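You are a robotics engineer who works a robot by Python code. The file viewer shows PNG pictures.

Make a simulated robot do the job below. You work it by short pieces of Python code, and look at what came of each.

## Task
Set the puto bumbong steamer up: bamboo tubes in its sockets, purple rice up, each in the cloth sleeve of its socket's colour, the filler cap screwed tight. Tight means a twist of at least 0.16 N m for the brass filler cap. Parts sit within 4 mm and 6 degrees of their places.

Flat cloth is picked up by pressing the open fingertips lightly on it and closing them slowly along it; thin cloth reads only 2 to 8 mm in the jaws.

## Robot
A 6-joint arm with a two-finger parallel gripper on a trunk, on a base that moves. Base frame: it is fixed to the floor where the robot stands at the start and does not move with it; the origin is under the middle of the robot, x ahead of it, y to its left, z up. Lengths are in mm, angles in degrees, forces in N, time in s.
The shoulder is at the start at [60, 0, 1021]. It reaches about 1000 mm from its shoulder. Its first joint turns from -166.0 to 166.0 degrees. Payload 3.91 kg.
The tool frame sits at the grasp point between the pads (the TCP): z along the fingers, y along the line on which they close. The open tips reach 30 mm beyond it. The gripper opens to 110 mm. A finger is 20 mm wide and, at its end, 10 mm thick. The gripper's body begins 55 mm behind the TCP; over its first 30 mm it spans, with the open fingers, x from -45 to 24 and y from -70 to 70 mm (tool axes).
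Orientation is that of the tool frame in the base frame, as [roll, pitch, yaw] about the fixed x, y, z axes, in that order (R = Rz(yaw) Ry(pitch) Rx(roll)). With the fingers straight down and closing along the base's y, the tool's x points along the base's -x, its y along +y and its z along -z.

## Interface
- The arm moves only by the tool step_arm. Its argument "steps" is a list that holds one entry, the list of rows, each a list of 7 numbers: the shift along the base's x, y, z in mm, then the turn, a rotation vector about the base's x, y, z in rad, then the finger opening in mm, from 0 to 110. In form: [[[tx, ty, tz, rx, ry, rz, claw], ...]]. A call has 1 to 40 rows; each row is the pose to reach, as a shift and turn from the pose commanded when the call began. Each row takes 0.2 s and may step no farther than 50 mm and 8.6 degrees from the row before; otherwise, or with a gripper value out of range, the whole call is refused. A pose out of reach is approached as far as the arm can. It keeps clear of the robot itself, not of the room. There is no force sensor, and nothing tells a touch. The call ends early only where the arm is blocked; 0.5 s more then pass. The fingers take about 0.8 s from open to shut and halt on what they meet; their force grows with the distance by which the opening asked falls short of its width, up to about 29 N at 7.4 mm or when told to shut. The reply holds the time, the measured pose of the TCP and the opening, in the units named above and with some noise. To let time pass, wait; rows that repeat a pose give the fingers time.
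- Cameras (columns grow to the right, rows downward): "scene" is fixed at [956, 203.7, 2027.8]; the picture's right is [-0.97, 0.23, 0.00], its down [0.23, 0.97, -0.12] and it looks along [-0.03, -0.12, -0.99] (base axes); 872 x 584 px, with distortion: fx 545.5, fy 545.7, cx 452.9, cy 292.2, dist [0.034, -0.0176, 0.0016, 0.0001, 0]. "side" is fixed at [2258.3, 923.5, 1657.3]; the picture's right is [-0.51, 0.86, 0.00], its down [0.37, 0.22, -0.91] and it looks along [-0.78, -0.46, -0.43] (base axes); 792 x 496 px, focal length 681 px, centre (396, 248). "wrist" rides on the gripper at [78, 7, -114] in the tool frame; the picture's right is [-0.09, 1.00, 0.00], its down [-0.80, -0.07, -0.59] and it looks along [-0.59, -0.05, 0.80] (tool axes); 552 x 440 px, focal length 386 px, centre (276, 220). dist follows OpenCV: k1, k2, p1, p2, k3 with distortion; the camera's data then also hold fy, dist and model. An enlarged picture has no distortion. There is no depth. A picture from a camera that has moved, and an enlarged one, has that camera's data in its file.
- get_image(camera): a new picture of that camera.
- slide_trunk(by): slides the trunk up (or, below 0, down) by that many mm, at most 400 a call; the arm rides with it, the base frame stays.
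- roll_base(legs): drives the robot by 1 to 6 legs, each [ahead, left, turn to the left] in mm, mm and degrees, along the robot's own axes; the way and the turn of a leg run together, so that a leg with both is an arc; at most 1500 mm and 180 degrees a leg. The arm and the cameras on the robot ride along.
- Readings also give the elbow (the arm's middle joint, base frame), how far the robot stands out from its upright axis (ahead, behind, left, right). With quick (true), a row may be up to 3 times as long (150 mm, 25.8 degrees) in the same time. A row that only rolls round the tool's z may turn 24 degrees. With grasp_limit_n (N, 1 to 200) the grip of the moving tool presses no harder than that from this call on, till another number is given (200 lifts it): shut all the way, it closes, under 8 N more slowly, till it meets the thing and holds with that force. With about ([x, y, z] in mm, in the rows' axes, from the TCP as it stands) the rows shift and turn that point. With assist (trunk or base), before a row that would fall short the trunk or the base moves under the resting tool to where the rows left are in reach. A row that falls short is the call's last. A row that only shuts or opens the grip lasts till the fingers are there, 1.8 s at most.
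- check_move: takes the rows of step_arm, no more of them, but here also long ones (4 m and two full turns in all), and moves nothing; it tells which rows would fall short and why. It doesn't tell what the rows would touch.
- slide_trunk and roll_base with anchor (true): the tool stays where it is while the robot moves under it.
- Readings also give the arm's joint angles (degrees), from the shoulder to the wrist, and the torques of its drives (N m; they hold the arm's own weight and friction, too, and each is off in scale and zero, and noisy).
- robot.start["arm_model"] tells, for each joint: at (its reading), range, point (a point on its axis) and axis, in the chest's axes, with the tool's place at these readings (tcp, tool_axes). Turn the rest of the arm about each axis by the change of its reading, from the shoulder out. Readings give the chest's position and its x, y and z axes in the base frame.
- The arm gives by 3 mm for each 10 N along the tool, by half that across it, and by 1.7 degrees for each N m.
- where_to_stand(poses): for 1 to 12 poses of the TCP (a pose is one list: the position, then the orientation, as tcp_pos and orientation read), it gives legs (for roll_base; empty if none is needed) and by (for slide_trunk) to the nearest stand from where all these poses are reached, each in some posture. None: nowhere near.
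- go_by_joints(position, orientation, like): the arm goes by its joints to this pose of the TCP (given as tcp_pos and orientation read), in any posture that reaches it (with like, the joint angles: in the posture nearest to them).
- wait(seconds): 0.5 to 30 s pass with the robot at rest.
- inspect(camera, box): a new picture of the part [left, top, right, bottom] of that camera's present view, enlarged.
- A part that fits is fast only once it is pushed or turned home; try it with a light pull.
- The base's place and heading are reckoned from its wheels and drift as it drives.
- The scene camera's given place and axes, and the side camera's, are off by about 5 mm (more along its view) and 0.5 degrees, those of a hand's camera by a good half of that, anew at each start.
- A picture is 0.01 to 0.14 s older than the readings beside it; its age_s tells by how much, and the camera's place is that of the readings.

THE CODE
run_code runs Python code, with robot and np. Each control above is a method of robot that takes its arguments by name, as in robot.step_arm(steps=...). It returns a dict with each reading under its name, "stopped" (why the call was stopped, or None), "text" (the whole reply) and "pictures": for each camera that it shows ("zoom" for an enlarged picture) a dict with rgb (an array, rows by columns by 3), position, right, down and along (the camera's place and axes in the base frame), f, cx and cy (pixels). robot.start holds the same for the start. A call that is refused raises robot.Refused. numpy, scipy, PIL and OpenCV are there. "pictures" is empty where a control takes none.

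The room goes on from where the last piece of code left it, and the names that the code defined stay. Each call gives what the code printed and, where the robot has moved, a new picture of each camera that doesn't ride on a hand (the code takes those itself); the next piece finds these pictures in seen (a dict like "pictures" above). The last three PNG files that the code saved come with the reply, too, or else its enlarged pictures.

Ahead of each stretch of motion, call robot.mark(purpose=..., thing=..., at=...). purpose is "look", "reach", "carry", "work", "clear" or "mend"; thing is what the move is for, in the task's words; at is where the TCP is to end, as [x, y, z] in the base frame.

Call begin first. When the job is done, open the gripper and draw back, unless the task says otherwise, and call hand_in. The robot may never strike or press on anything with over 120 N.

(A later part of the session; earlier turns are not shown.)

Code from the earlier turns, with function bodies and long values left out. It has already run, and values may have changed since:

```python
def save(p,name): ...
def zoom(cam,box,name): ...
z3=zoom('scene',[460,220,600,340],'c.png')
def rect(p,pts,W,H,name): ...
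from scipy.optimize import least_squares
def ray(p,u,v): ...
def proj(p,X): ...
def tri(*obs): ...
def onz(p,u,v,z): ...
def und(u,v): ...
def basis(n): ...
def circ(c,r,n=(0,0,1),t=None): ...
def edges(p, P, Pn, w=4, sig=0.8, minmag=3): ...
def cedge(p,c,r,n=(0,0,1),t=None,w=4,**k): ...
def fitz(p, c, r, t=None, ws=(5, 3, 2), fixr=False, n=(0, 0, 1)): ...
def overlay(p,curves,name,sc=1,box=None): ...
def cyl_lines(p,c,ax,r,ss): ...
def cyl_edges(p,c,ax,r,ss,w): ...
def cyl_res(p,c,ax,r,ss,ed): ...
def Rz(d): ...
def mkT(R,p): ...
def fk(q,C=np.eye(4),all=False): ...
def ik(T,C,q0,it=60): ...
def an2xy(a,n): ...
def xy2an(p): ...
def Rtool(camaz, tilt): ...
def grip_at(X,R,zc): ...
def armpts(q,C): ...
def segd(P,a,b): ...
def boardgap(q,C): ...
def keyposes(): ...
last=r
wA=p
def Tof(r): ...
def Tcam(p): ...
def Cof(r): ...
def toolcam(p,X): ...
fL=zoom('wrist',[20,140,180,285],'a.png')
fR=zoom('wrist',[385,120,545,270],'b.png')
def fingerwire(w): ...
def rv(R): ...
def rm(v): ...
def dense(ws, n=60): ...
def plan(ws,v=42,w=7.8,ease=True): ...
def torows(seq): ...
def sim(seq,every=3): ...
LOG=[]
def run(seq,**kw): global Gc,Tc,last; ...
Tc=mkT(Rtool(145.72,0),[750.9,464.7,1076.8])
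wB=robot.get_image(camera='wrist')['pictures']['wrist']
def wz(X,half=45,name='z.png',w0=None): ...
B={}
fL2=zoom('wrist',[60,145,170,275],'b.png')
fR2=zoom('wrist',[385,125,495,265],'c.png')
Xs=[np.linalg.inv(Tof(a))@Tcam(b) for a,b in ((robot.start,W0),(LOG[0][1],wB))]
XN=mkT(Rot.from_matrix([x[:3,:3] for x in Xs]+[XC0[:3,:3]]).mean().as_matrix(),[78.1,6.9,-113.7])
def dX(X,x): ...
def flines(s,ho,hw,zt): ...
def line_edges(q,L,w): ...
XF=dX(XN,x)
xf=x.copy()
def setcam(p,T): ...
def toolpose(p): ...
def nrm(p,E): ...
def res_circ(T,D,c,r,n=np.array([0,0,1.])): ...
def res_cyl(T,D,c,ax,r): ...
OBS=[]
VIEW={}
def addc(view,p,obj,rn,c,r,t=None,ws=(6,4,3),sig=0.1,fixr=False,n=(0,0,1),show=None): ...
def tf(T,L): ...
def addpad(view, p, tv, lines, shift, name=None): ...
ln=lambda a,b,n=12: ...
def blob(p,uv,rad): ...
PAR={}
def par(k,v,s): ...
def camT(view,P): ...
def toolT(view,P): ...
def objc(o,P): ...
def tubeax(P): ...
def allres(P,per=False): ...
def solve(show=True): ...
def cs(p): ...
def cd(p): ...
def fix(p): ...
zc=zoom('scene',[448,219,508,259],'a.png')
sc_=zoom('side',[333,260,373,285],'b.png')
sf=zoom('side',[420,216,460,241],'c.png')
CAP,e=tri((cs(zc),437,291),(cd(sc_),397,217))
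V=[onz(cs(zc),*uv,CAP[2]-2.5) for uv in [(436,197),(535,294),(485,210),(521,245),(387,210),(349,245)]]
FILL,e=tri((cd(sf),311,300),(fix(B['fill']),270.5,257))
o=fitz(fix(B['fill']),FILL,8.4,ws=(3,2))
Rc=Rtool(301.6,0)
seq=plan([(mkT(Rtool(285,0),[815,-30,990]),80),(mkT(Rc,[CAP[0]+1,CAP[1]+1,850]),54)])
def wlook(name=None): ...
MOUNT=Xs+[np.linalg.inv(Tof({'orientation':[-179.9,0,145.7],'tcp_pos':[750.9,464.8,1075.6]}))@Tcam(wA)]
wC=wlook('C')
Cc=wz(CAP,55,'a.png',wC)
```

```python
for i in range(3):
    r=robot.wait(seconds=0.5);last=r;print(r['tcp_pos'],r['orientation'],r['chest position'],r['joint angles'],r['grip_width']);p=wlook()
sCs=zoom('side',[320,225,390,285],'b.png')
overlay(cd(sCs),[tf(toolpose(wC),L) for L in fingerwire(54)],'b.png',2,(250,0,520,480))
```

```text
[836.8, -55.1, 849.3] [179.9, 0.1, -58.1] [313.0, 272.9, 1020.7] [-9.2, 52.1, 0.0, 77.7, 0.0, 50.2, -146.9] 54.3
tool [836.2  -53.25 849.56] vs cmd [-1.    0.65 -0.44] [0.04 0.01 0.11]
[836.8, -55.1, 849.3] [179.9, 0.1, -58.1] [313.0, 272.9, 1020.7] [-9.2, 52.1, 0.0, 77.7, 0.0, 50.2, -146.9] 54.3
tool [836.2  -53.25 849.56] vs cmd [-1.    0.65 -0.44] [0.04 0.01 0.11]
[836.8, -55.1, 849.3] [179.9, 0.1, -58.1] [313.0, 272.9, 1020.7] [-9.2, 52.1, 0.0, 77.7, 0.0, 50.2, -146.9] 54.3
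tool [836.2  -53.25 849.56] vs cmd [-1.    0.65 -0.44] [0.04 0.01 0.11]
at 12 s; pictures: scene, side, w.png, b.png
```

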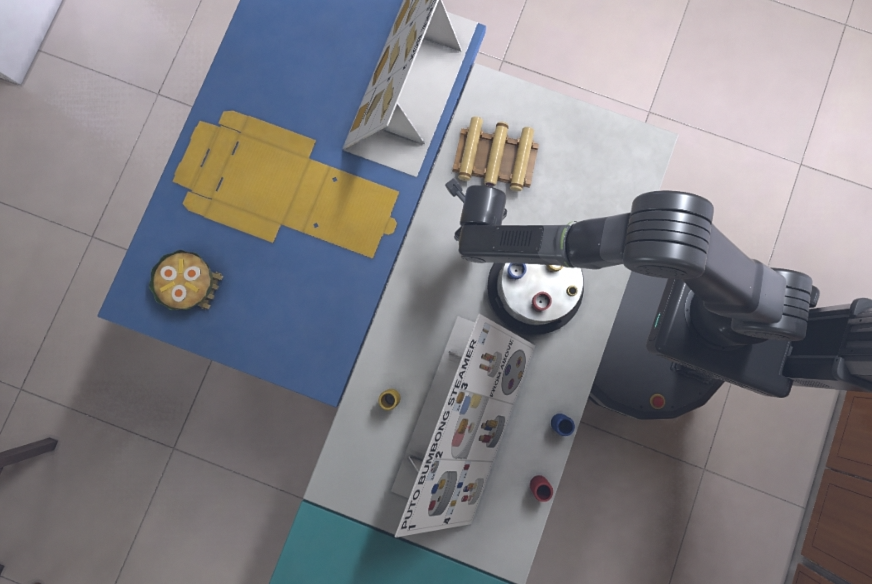

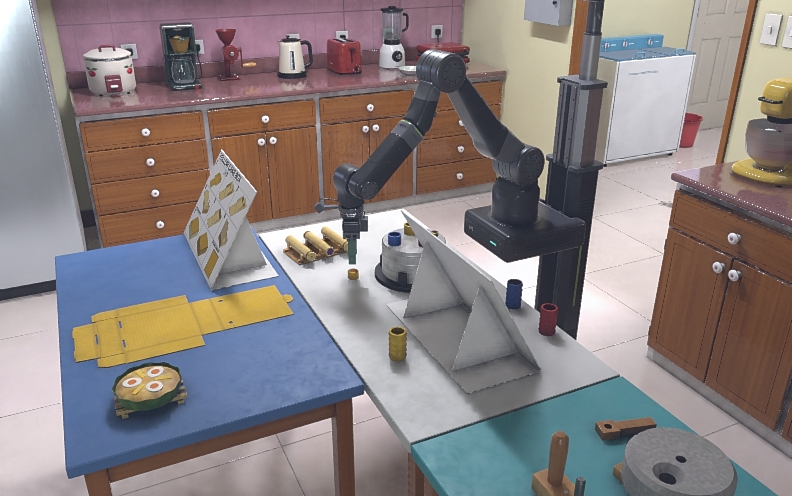

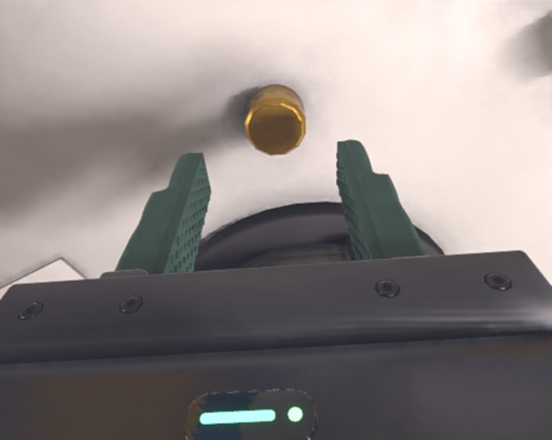

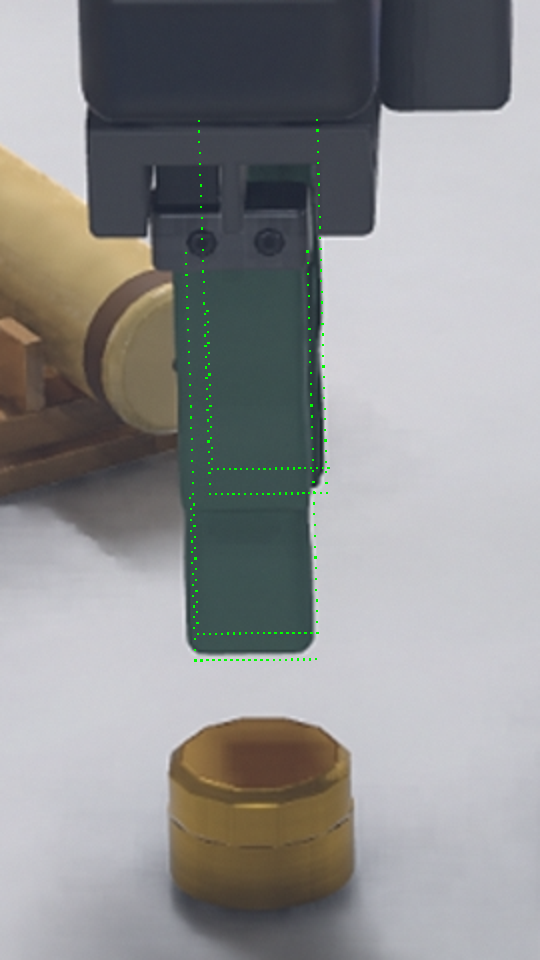

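```python
wC=wlook('C');Cc=wz(CAP,55,'a.png',wC);print(wC['age_s'])
def poly(c,R,a0,n=12,k=6):
    V=[np.array(c)+R*np.array([np.cos(np.radians(a0+360/n*i)),np.sin(np.radians(a0+360/n*i)),0]) for i in range(n+1)]
    return [V[i]+np.outer(np.linspace(.2,.8,k),V[i+1]-V[i]) for i in range(n)]
def capmodel(c,a0,az):
    # silhouette parts of the cap for a camera on azimuth az: far flats at the top, near arc at the foot
    Ls=[L for L in poly(c-[0,0,2.4],15.9,a0) if np.cos(np.arctan2(*(L.mean(0)-c)[1::-1])-np.radians(az))<0.1]
    t=np.radians(az+np.linspace(-55,55,12));arc=c-[0,0,22]+15.9*np.c_[np.cos(t),np.sin(t),0*t]
    return Ls+[arc]
def curve_edges(q,L,w,minmag=3):
    P=proj(q,L);T=np.gradient(P,axis=0);T/=np.linalg.norm(T,axis=1)[:,None];N=np.c_[T[:,1],-T[:,0]];E,ok=edges(q,P,N,w,minmag=minmag);return E,N,ok
def fitmodel(views,model,x0,sg,ws=(10,5,3),minmag=3):
    # views: pictures; model(x,i) gives the curves for view i
    x=np.array(x0,float);x0=x.copy();sg=np.array(sg,float)
    for w in ws:
        ED=[[curve_edges(q,L,w,minmag) for L in model(x,i)] for i,q in enumerate(views)]
        def f(x):
            return np.concatenate([((proj(q,L)-E)*N).sum(1)[ok]/0.5 for i,q in enumerate(views) for L,(E,N,ok) in zip(model(x,i),ED[i])]+[(x-x0)/sg])
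        s=least_squares(f,x,loss='cauchy',f_scale=1.5);x=s.x
    print('fit',x.round(2),'+-',np.sqrt(np.diag(np.linalg.inv(s.jac.T@s.jac))).round(2),'med px',(np.median(abs(s.fun))/2).round(2),len(s.fun));return x
q=fix(Cc)
x=fitmodel([q],lambda x,i:capmodel(x[:3],x[3],301.6),np.r_[CAP,16.6],[5,5,.05,3])
overlay(q,capmodel(x[:3],x[3],301.6),'a.png',2)
print('cap in tool',tf(np.linalg.inv(toolpose(wC)),x[:3]).round(2))
x2=fitmodel([q],lambda x,i:capmodel(x[:3],x[3],301.6),x,[5,5,5,3],ws=(3,2))
CAPC=x[:3]
```

```text
tool [836.2  -53.25 849.56] vs cmd [-1.    0.65 -0.44] [0.04 0.01 0.11]
0.11
fit [835.18 -54.25 782.06  15.59] +- [0.03 0.05 0.13 0.39] med px 0.1 57
cap in tool [ 0.36  1.42 67.49]
fit [835.18 -54.24 782.04  15.6 ] +- [0.04 0.06 0.13 0.38] med px 0.07 57
at 12 s; pictures: w.png, a.png
```

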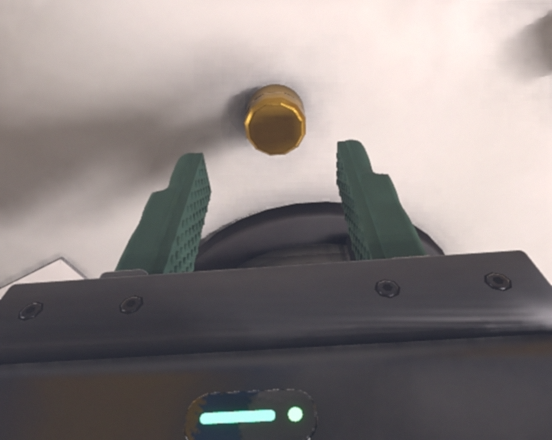

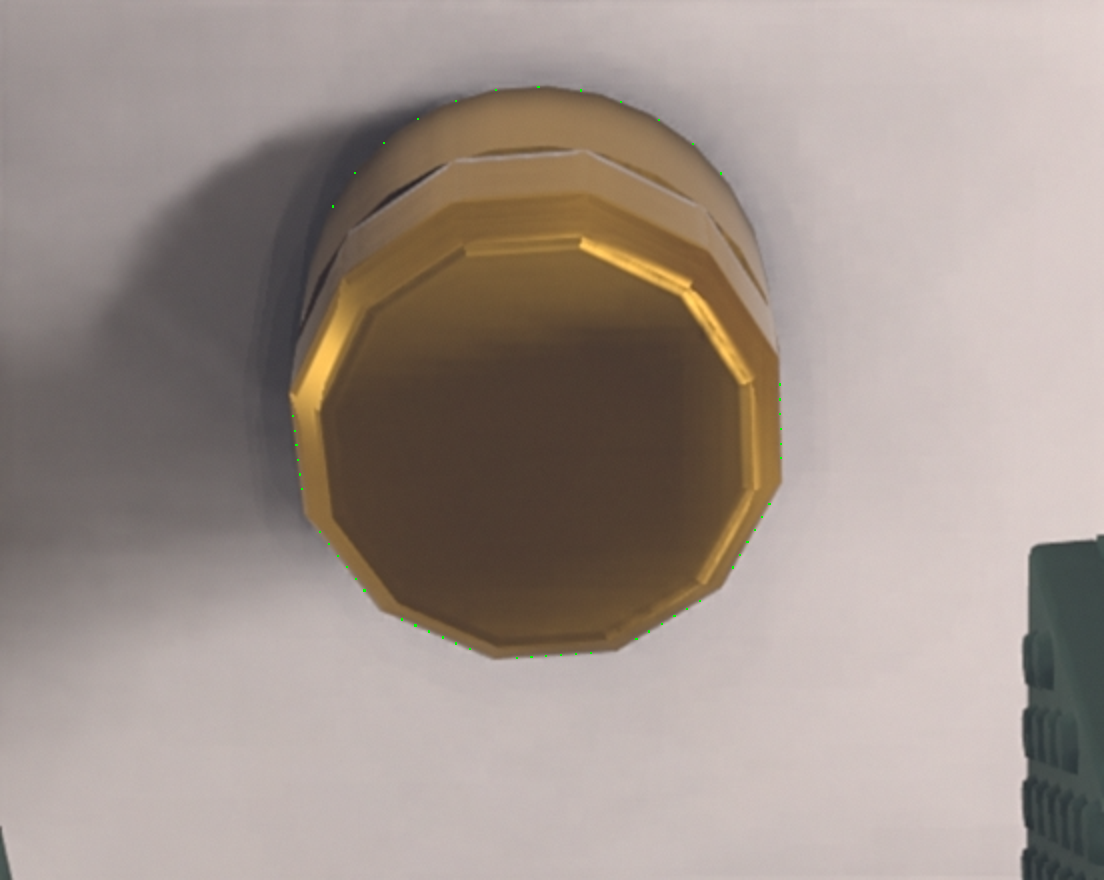

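```python
def intool(p):return setcam(p,XF)
cur_cap=tf(XF@np.linalg.inv(dX(XF,PAR['X'])),tf(np.linalg.inv(toolpose(wC)),CAPC));print(cur_cap)
d=Tc[:3,:3]@(cur_cap-[0,0,15.5]);T1=mkT(Tc[:3,:3],Tc[:3,3]+d);print(T1[:3,3])
mid=mkT(Tc[:3,:3],[T1[0,3],T1[1,3],T1[2,3]+22])
seq=[(mid,48),(mkT(T1[:3,:3],T1[:3,3]+[0,0,6]),45),(T1,45),(T1,0)]
robot.mark(purpose='reach',thing='brass filler cap',at=T1[:3,3].round().tolist())
r=run(seq)
wD=wlook();Dc=wz(tf(toolpose(wD),[0,0,22]),65,'a.png',wD)
def tmodel(Tw):return lambda x,i:[tf(np.linalg.inv(Tw),L) for L in capmodel(x[:3],x[3],301.6)]
q=setcam(Dc,Tc@XF)
x=fitmodel([q],lambda x,i:capmodel(x[:3],x[3],301.6)[1:-2]+capmodel(x[:3],x[3],301.6)[-1:],np.r_[tf(Tc,[0,0,15.5]),15.6],[5,5,5,3])
overlay(q,capmodel(x[:3],x[3],301.6),'a.png',2);print(tf(np.linalg.inv(Tc),x[:3]))
```

```text
[-0.03080532  1.7651304  68.84529206]
[835.68044934 -54.79866573 796.65470794]
t 13.5 stopped None tcp [834.6, -54.7, 795.4] err [-1.1  0.1 -1.3] [0.03 0.14 0.3 ] grip 30.3 
 q [-9.1, 57.5, 0.0, 77.9, 0.0, 44.6, -147.0] tau [0.8, -27.09, 0.57, -5.3, -0.62, 0.05, 0.08] chest [313.1, 272.9, 1020.7] []
tool [837.05 -55.79 796.54] vs cmd [ 1.37 -0.99 -0.11] [0.08 0.08 0.12]
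fit [835.55 -54.47 781.16  15.98] +- [0.04 0.06 0.11 0.53] med px 0.13 40
[-0.34740038 -0.06005887 15.49330324]
at 14 s; pictures: scene, side, w.png, a.png
```

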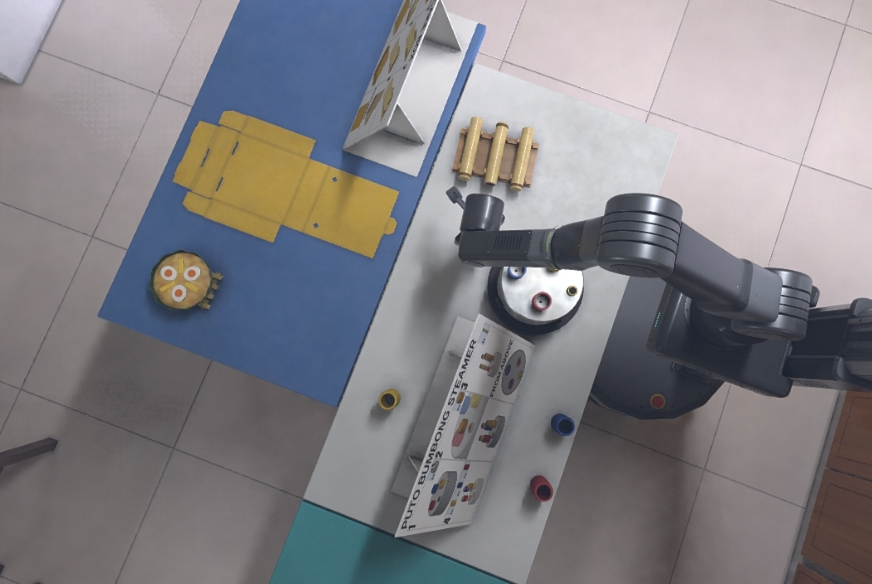

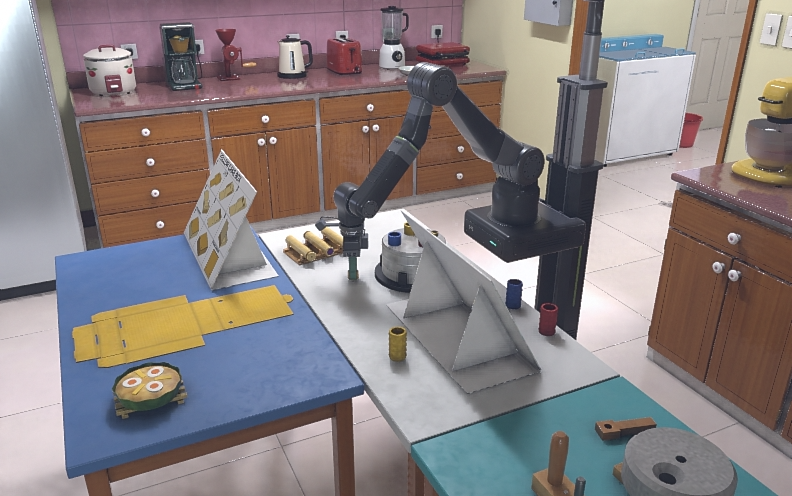

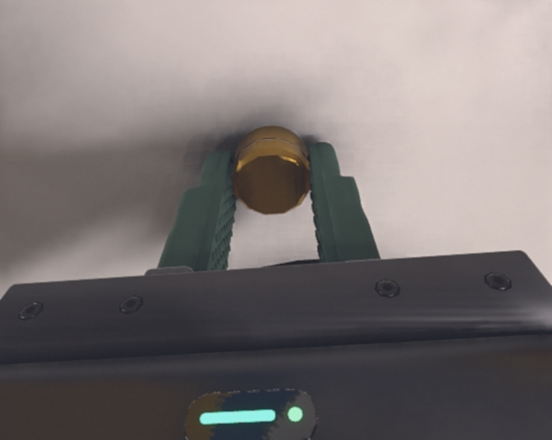

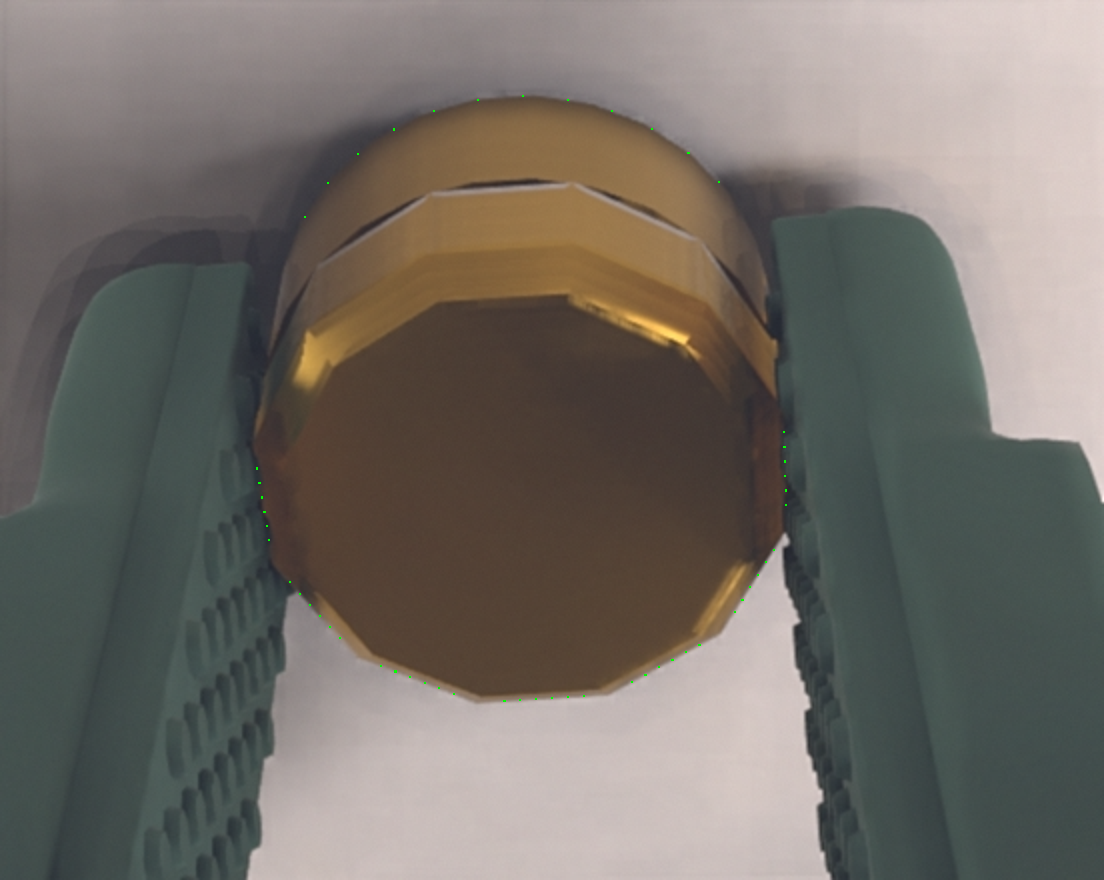

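```python
FV=[(fL,[-1],110),(fR,[1],110),(fL2,[-1],110),(fR2,[1],110),(wC,[-1,1],54)]
def fitmount(FV,x,ws=(3,2)):
    x0=np.r_[np.zeros(6),0.3,9.6,30];sg=np.r_[2.5,2.5,2.5,.3,.3,.3,.6,.3,.15]
    for w in ws:
        ED=[[[line_edges(toolcam(p,dX(XN,x)),L,w) for L in flines(s,g/2+x[6],x[7],x[8])[::(1 if g>80 else 2)]] for s in ss] for p,ss,g in FV]
        def f(x):
            out=[]
            for (p,ss,g),e1 in zip(FV,ED):
                q=toolcam(p,dX(XN,x))
                for s,e2 in zip(ss,e1):
                    for L,(E,N,ok) in zip(flines(s,g/2+x[6],x[7],x[8])[::(1 if g>80 else 2)],e2):out.append(((proj(q,L)-E)*N).sum(1)[ok]/(0.5 if p['f']>400 else 0.2))
            return np.concatenate(out+[(x-x0)/sg*2])
        s_=least_squares(f,x,loss='soft_l1');x=s_.x
    print(x.round(2),np.median(abs(s_.fun)).round(2),np.sqrt(np.diag(np.linalg.inv(s_.jac.T@s_.jac))).round(2));return x
x=fitmount(FV,np.r_[xf[:6],0,9.56,30]);print(dX(XN,x).round(4))
overlay(toolcam(wC,dX(XN,x)),flines(1,27+x[6],x[7],x[8])+flines(-1,27+x[6],x[7],x[8]),'a.png',5,(150,125,400,280));xf2=x
```

```text
[ 1.72  1.64 -2.31 -0.18 -0.06  0.15  0.87  9.69 30.  ] 0.24 [0.13 0.1  0.16 0.03 0.05 0.02 0.04 0.02 0.08]
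[[  -0.0887   -0.8003   -0.593    79.8246]
 [   0.9961   -0.0731   -0.0503    8.5413]
 [  -0.0031   -0.5952    0.8036 -116.0105]
 [   0.        0.        0.        1.    ]]
at 14 s; pictures: a.png
```

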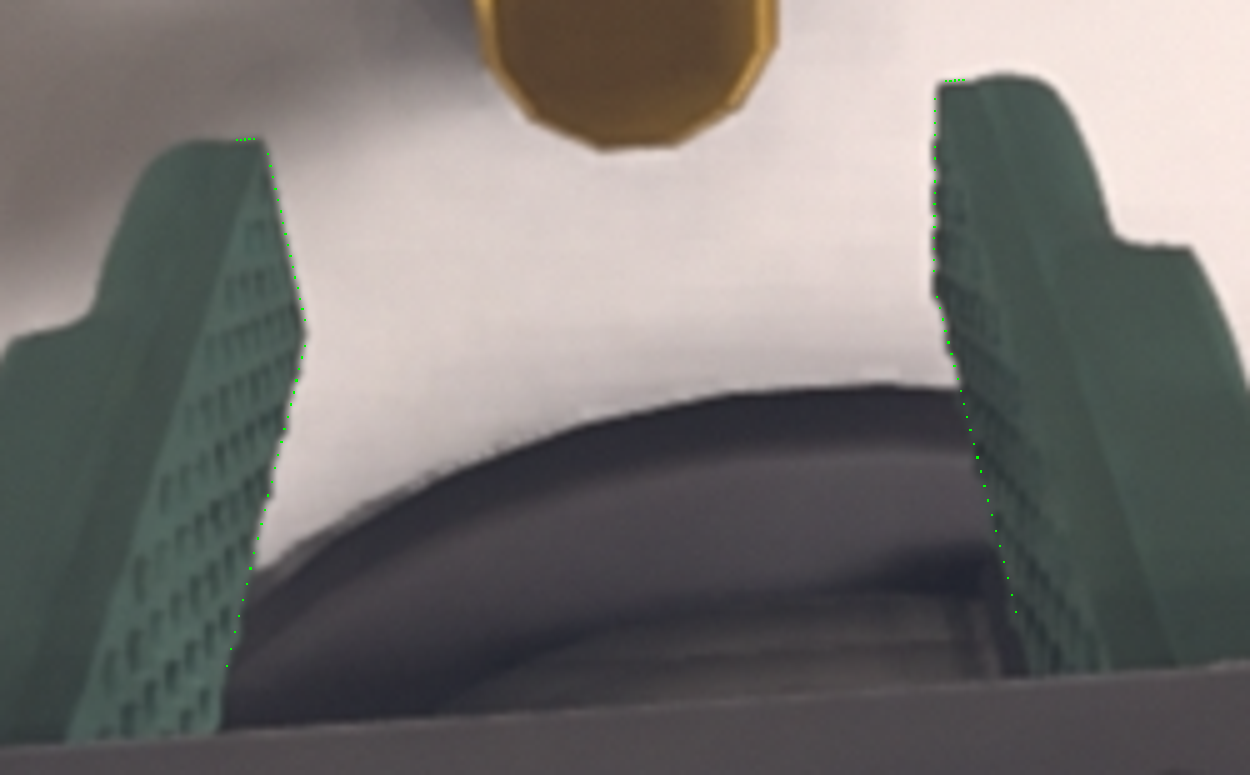

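```python
XF=dX(XN,np.r_[1.3,1.6,-1.6,-0.18,-0.065,0.15]);print(XF.round(4))
def wc(p,T=None):return setcam(p,(Tc if T is None else T)@XF)
def look(settle=True):
    global last
    if settle:last=robot.wait(seconds=0.5)
    p=robot.get_image(camera='wrist')['pictures']['wrist'];save(p,'w.png');T=toolpose(p);Tm=Tof(last)
    print('cam-tool vs cmd',(T[:3,3]-Tc[:3,3]).round(1),np.degrees(rv(T[:3,:3]@Tc[:3,:3].T)).round(2),'read vs cmd',(Tm[:3,3]-Tc[:3,3]).round(1),np.degrees(rv(Tm[:3,:3]@Tc[:3,:3].T)).round(2),'grip',last['grip_width'])
    return wc(p)
T_capgrip=Tc.copy()
Rf=Rtool(335,0)
seq=plan([(mkT(Rtool(303,0),[834,-53,850]),0),(mkT(Rtool(316,0),[790,0,950]),0),(mkT(Rf,[FILL[0],FILL[1],967]),0)]);sim(seq,2)
robot.mark(purpose='carry',thing='brass filler cap',at=[678,119,908])
r=run(seq);wE=look()
Ef=wc(wz(FILL,40,'a.png',wE));Ec=wc(wz(tf(Tc,[0,0,22]),60,'b.png',wE))
overlay(Ef,[circ(FILL,8.3),circ(FILL-[0,0,12],11)],'a.png',2)
```

```text
[[  -0.0887   -0.8003   -0.5931   79.4   ]
 [   0.9961   -0.0731   -0.0502    8.5   ]
 [  -0.0032   -0.5952    0.8036 -115.3   ]
 [   0.        0.        0.        1.    ]]
0 [835. -55. 816.] 0 [  -9.   55.   78.   -0.   46. -147.] dq 2 e 0.0 [132, 134, 198]
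2 [826. -43. 890.] 0 [ -10.   47.   80.   -0.   53. -152.] dq 5 e 0.0 [146, 146, 190]
4 [794.  -5. 947.] 0 [ -12.   37.   86.   -0.   56. -157.] dq 5 e 0.0 [170, 170, 170]
6 [744.  50. 962.] 0 [ -17.   29.   98.   -0.   53. -162.] dq 6 e 0.0 [194, 194, 156]
8 [691. 106. 967.] 0 [ -23.   21.  109.   -0.   50. -164.] dq 5 e 0.0 [241, 241, 170]
9 [678. 119. 967.] 0 [ -25.   19.  112.   -0.   49. -164.] dq 3 e 0.0 [256, 255, 177]
t 16.6 stopped None tcp [677.6, 119.3, 965.8] err [-0.3  0.  -1.2] [-0.   0.  -0.2] grip 30.3 
 q [-24.5, 18.7, 0.0, 112.1, -0.1, 49.1, -164.6] tau [0.29, -12.18, 0.34, -6.47, -0.64, -0.04, 0.15] chest [313.1, 272.6, 1020.8] []
cam-tool vs cmd [ 0.6  0.5 -1.4] [-0.08 -0.03 -0.26] read vs cmd [-0.2  0.  -1.2] [-0.   0.  -0.2] grip 30.3
at 17 s; pictures: scene, side, w.png, b.png, a.png
```

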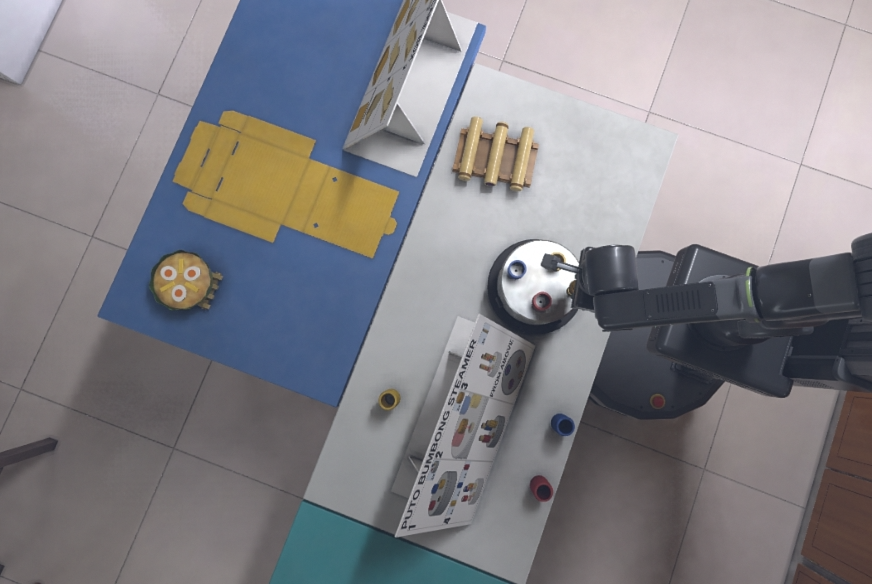

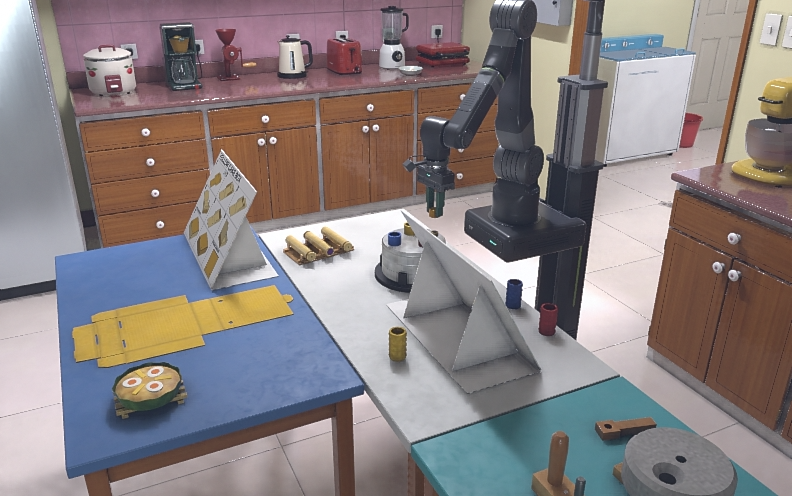

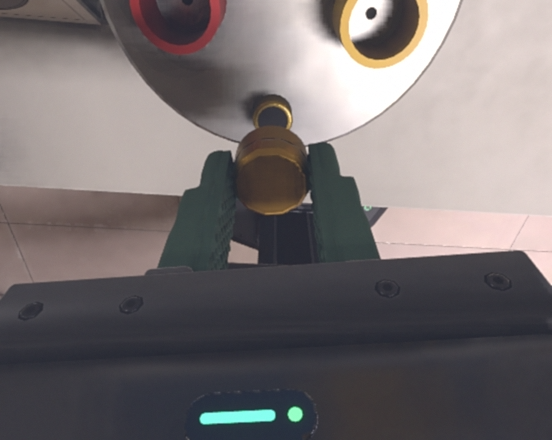

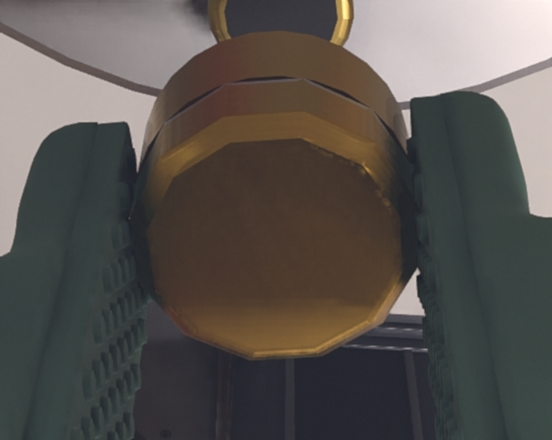

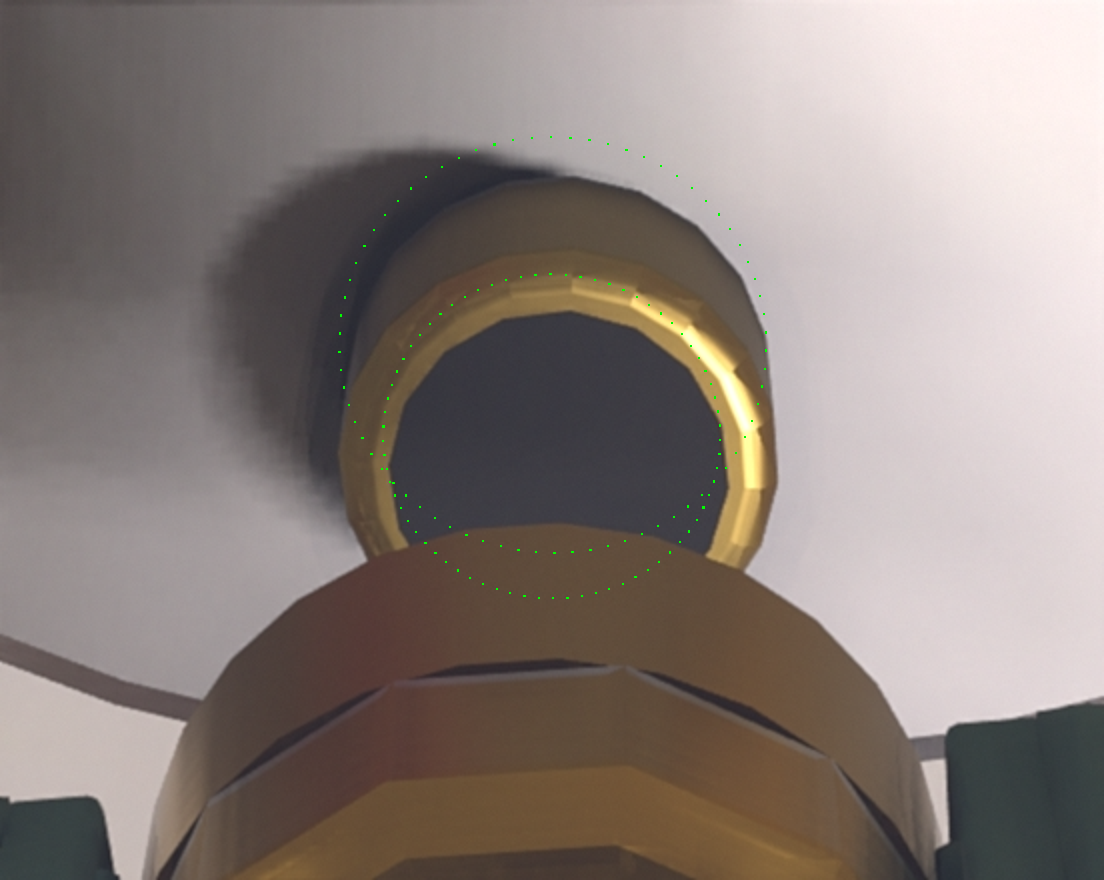

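```python
VIEW={'A':mkT(Rtool(145.72,0),[750.9,464.7,1076.8]),'B':LOG[0][0],'C':LOG[1][0],'E':Tc.copy()}
def toolT(view,P):return dX(VIEW[view],P['v'+view])
par('X',np.zeros(6),[.35,.2,.5,.08,.08,.08])
for v in VIEW:par('v'+v,np.zeros(6),[1,1,1,.15,.15,.15] if v in 'AB' else [.4,.4,.4,.08,.08,.08])
def azt(az,half,n=40):
    a,b=basis((0,0,1));g=np.radians(az+np.linspace(-half,half,n));d=np.c_[np.cos(g),np.sin(g),0*g];return np.arctan2(d@b,d@a)
def so(n):return objc('so_'+n,PAR)
Er=wc(zoom('wrist',[115,0,240,100],'a.png'));Ey=wc(zoom('wrist',[320,0,445,100],'b.png'))
for n,p in (('red',Er),('yellow',Ey)):
    c=so(n)+Tc[:3,0]*-1.8
    o=addc('E',p,'so_'+n,'so',c,18.85,t=azt(155,100),ws=(12,6,3),sig=.05);o2=addc('E',p,'so_'+n,'si',o[0],15,t=azt(155,100),ws=(4,3),sig=.05)
    overlay(p,[circ(o[0],o[1]),circ(o2[0],o2[1])],n[0]+'.png')
par('fill',FILL,20);par('fi',8.3,.5)
addc('E',Ef,'fill','fi',FILL-Tc[:3,0]*1.9,8.3,t=azt(335,105),sig=.05)
addc('B',wc(B['fill'],VIEW['B']),'fill','fi',FILL,8.3,ws=(14,6,3),sig=.05)
addc('side',cd(sf),'fill','fi',FILL,8.3,ws=(3,2),sig=.2)
OBS.append(('scene','e','fill',None,nrm(z3,np.array([[643.,343]])),0.2))
par('cap',CAP,20)
OBS.append(('scene','e','cap',None,nrm(zc,np.array([[437.,291]])),0.15));OBS.append(('side','e','cap',None,nrm(sc_,np.array([[397.,217]])),0.2))
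OBS.append(('C','e','cap',None,nrm(Cc,proj(q_:=setcam(Cc,toolpose(wC)@dX(dX(XN,xf),[0.36,-0.24,-1.36,0.09,0.01,-0.12])),CAPC)[None]),0.1))
solve()
print('neck in tool',tf(np.linalg.inv(toolT('E',PAR)),PAR['fill']).round(2))
x=fitmodel([Ec],lambda x,i:capmodel(x[:3],x[3],335)[1:-2]+capmodel(x[:3],x[3],335)[-1:],np.r_[tf(Tc,[0.4,0,14]),19.4],[5,5,5,3],ws=(5,3))
capT=tf(np.linalg.inv(Tc),x[:3]);print('cap in tool',capT)
```

```text
E so_red so (array([745.91, 126.82, 897.53]), np.float64(18.85), 0.29, 38) 38
E so_red si (array([745.89, 126.82, 897.53]), np.float64(15.02), 0.24, 38) 35
E so_yellow so (array([695.63,  52.6 , 897.53]), np.float64(18.84), 0.32, 40) 39
E so_yellow si (array([695.64,  52.58, 897.53]), np.float64(15.05), 0.31, 40) 40
E fill fi (array([676.07, 119.98, 881.6 ]), np.float64(8.34), 0.34, 40) 39
B fill fi (array([677.45, 119.28, 881.6 ]), np.float64(8.34), 0.26, 72) 72
side fill fi (array([677.53, 119.24, 881.6 ]), np.float64(8.32), 0.18, 38) 30
scene [-4.77 -9.08  5.12  0.2  -0.29 -0.09] +- [2.06 1.14 1.64 0.05 0.1  0.07]
side [ 2.46 -2.05  1.47  0.    0.14 -0.01] +- [2.61 2.48 1.62 0.04 0.03 0.08]
X [ 0.52 -0.02 -0.22  0.03  0.04 -0.02] +- [0.31 0.18 0.28 0.06 0.06 0.07]
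so_blue [781.31  48.89] +- [0.35 0.38]
sl_blue [755.67 396.7 ] +- [0.56 0.58]
so_yellow [696.53  52.02] +- [0.35 0.38]
sl_yellow [1115.43  254.28] +- [0.7  0.65]
so_red [746.95 126.44] +- [0.35 0.38]
sl_red [835.77 516.37] +- [0.7  0.74]
zso [897.17] +- [0.42]
zsl [830.2] +- [0.51]
ztu [788.47] +- [0.52]
ang [244.42] +- [0.08]
si [15.07] +- [0.02]
so [18.91] +- [0.03]
li [15.27] +- [0.03]
tr [14.58] +- [0.03]
t1 [ 834.52 -201.54] +- [0.49 0.59]
t2 [ 779.65 -172.73] +- [12.97 27.07]
t3 [ 722.81 -148.07] +- [0.44 0.53]
vB [-0.83  0.51 -0.21  0.13 -0.13  0.02] +- [0.42 0.35 0.4  0.08 0.08 0.06]
vA [-0.12 -0.22  0.06 -0.09  0.04  0.1 ] +- [0.72 0.77 0.5  0.11 0.12 0.07]
vC [-0.18  0.24  0.13  0.01  0.01 -0.  ] +- [0.36 0.37 0.4  0.08 0.08 0.08]
vE [ 0.35 -0.27 -0.12 -0.05 -0.05 -0.03] +- [0.36 0.34 0.35 0.07 0.07 0.06]
fill [677.03 119.51 881.32] +- [0.37 0.39 0.42]
fi [8.35] +- [0.02]
cap [836.06 -55.45 782.12] +- [0.39 0.44 0.53]
[]
neck in tool [-1.41  0.05 85.57]
fit [678.36 119.04 953.27  19.06] +- [0.06 0.03 0.11 0.64] med px 0.34 43
cap in tool [ 0.53072138  0.04191952 13.73487793]
at 17 s; pictures: b.png, r.png, y.png
```

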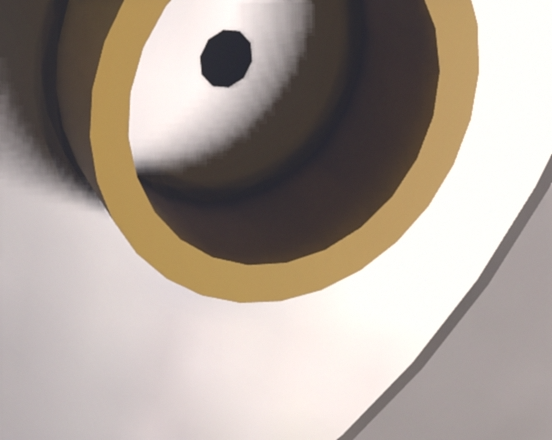

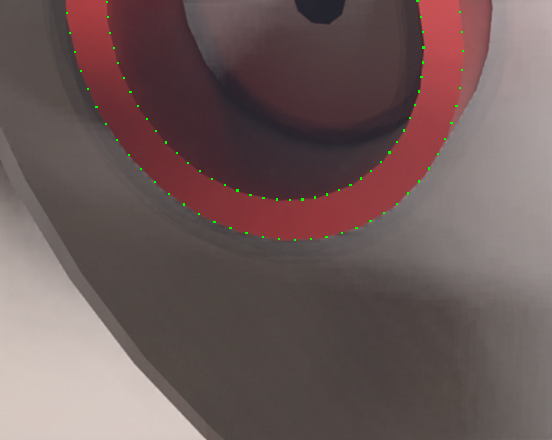

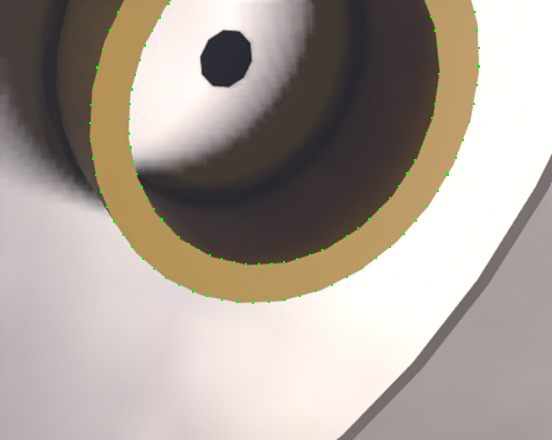

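```python
capT=np.array([0.75,0.0,13.6])
R0=Tc[:3,:3].copy();P0=Tc[:3,3]+R0@[-2.4,0.05,0];TE=Tc.copy()
seq=[(mkT(R0,P0-[0,0,z]),0) for z in (20,40,48,53,57,60.5)]
robot.mark(purpose='carry',thing='brass filler cap',at=seq[-1][0][:3,3].round().tolist())
r=run(seq);wF=look()
Fc=wc(wz(tf(Tc,[0,0,28]),70,'a.png',wF));sF=zoom('side',[415,205,465,245],'b.png')
top=np.r_[so('red')[:2]*0+(so('red')[:2]+so('blue')[:2]+so('yellow')[:2])/3,PAR['zso'][0]-27];print(top)
overlay(Fc,capmodel(tf(Tc,capT-[.25,0,0]),19.2,335)+[circ(top,84),circ(top,86.5)],'a.png',2)
```

```text
t 18.4 stopped None tcp [676.4, 119.0, 911.4] err [ 0.7 -1.3  4.9] [-0.04 -0.09 -0.2 ] grip 30.3 
 q [-24.5, 26.2, 0.0, 115.7, -0.1, 38.0, -164.6] tau [-0.22, -10.36, 0.44, -2.77, 0.04, 0.19, 0.16] chest [312.9, 272.7, 1021.1] []
cam-tool vs cmd [ 0.8 -0.4  2.6] [-0.02 -0.21 -0.27] read vs cmd [ 0.7 -1.3  4.9] [-0.04 -0.09 -0.2 ] grip 30.3
[741.59474865  75.78082224 870.1706972 ]
at 19 s; pictures: scene, side, w.png, b.png, a.png
```

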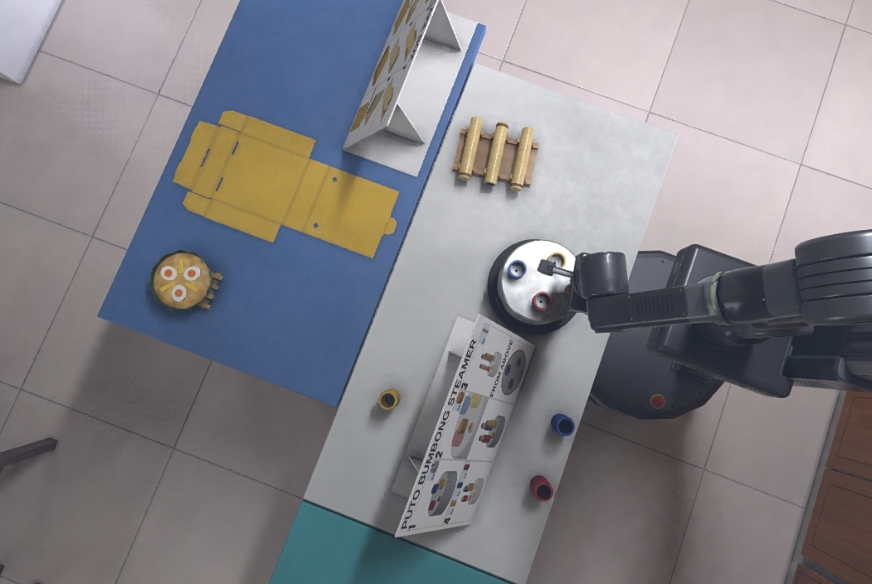

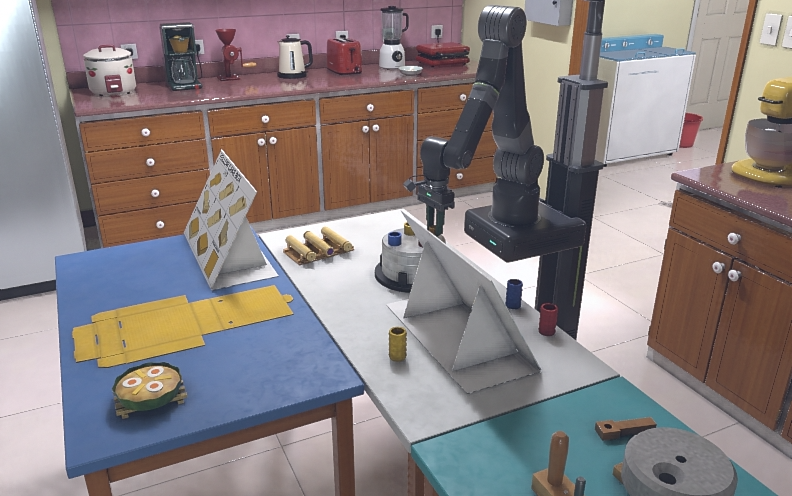

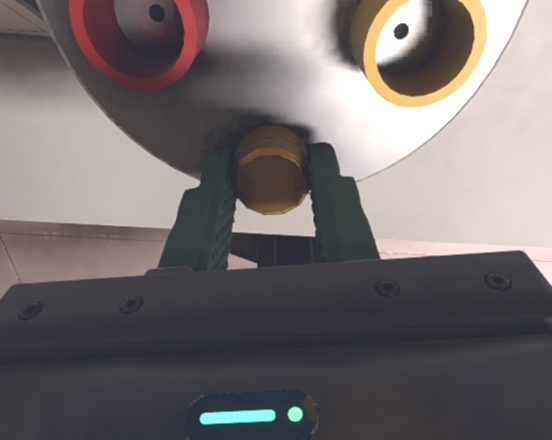

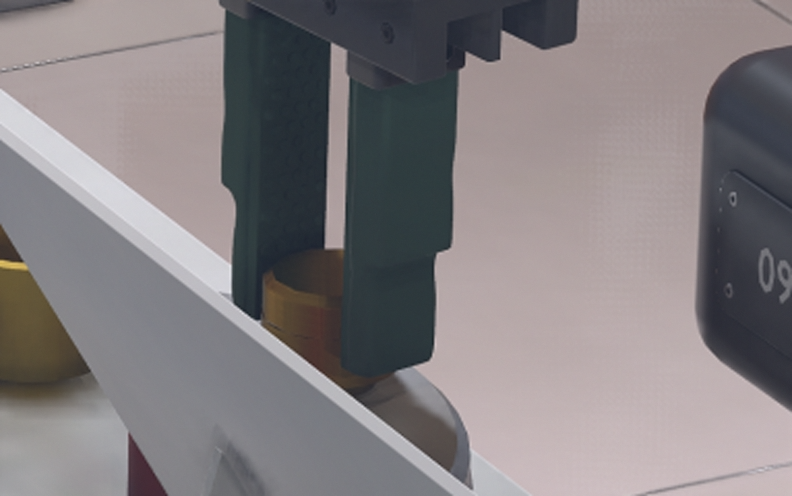

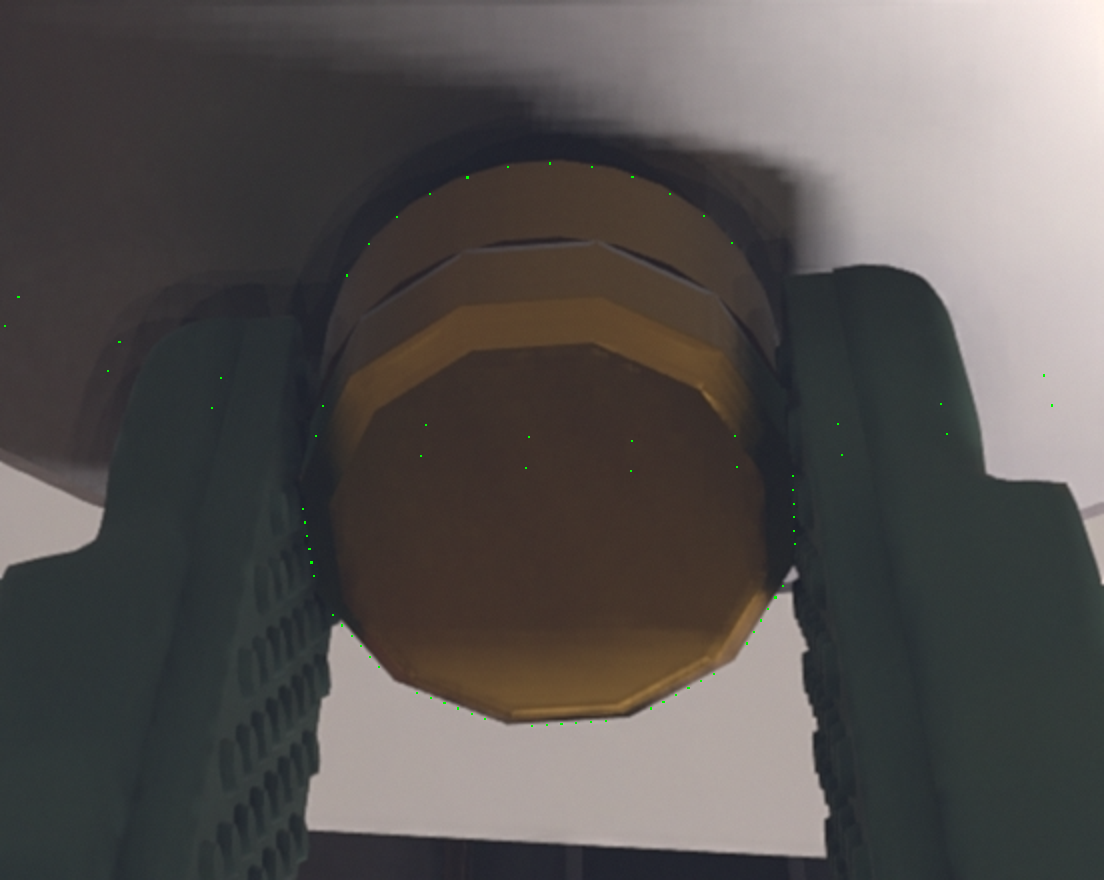

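```python
XF=dX(XF,PAR['X']);par('X',np.zeros(6),[.3,.2,.3,.06,.06,.06])
def posefit(pics,curves,T0,sg=(3,3,6,.15,.15,.15),ws=(14,7,3),minmag=3):
    # true tool pose from known curves in wrist pictures
    def model(x,i):
        M=T0@np.linalg.inv(dX(T0,x));return [tf(M,L) for L in curves[i]]
    x=fitmodel([wc(p,T0) for p in pics],model,np.zeros(6),sg,ws,minmag);return dX(T0,x)
def rims(n,az=0,half=180,k=40):return [circ(so(n),r,t=azt(az,half,k)) for r in (PAR['si'][0],PAR['so'][0])]
Fr=zoom('wrist',[60,0,215,120],'z.png');Fy=zoom('wrist',[340,0,495,120],'z.png')
Tg=mkT(Tc[:3,:3],Tc[:3,3]+[0.35,-0.27,4.5])
Tt=posefit([Fr,Fy],[rims('red',155,95),rims('yellow',155,95)],Tg)
print('true-cmd',(Tt[:3,3]-Tc[:3,3]).round(2));cc=tf(Tt,[1.0,0,13.6]);print('cap top',cc.round(2),'neck',PAR['fill'].round(2),'gap over lid',cc[2]-22-top[2])
overlay(wc(Fr,Tt),rims('red'),'a.png');overlay(wc(Fy,Tt),rims('yellow'),'b.png')
def screwseq(axis_xy,z0,z1,az0,deg,step,ct,g=0):
    n=int(np.ceil(abs(deg)/step));out=[]
    for i in range(1,n+1):
        R=Rtool(az0-deg*i/n,0);p=np.r_[axis_xy,z0+(z1-z0)*i/n]-R@[ct[0],ct[1],0];out.append((mkT(R,p),g))
    return out
axy=tf(Tc,[0.8,0,0])[:2]
for a in ((906.5,906.5,[0,0]),(906.5,906.5,[.8,0]),(906.5,904.5,[.8,0])):
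    sq=screwseq(axy if a[2][0] else Tc[:2,3],a[0],a[1],335,200,20,a[2])
    try:print(robot.check_move(steps=[torows(sq)])['text'])
    except robot.Refused as e:print('refused',e)
```

```text
fit [ 0.27 -0.24 -0.23 -0.04 -0.01 -0.18] +- [0.03 0.02 0.1  0.07 0.1  0.02] med px 0.32 165
true-cmd [ 0.62 -0.51  4.27]
cap top [677.23 119.33 897.17] neck [677.03 119.51 881.32] gap over lid 4.9967897208050545
would fall short: row 9, 10 (row 9: joint 6 at its end (1 is at the shoulder); short by 2.0 mm and 171.0 degrees; another posture of the arm reaches the last pose; with assist the robot looks for a place from which the rows are in reach)
would fall short: row 9, 10 (row 9: joint 6 at its end (1 is at the shoulder); short by 3.0 mm and 171.0 degrees; another posture of the arm reaches the last pose; with assist the robot looks for a place from which the rows are in reach)
would fall short: row 9, 10 (row 9: joint 6 at its end (1 is at the shoulder); short by 3.0 mm and 171.0 degrees; another posture of the arm reaches the last pose; with assist the robot looks for a place from which the rows are in reach)
at 19 s; pictures: scene, side, z.png, a.png, b.png
```

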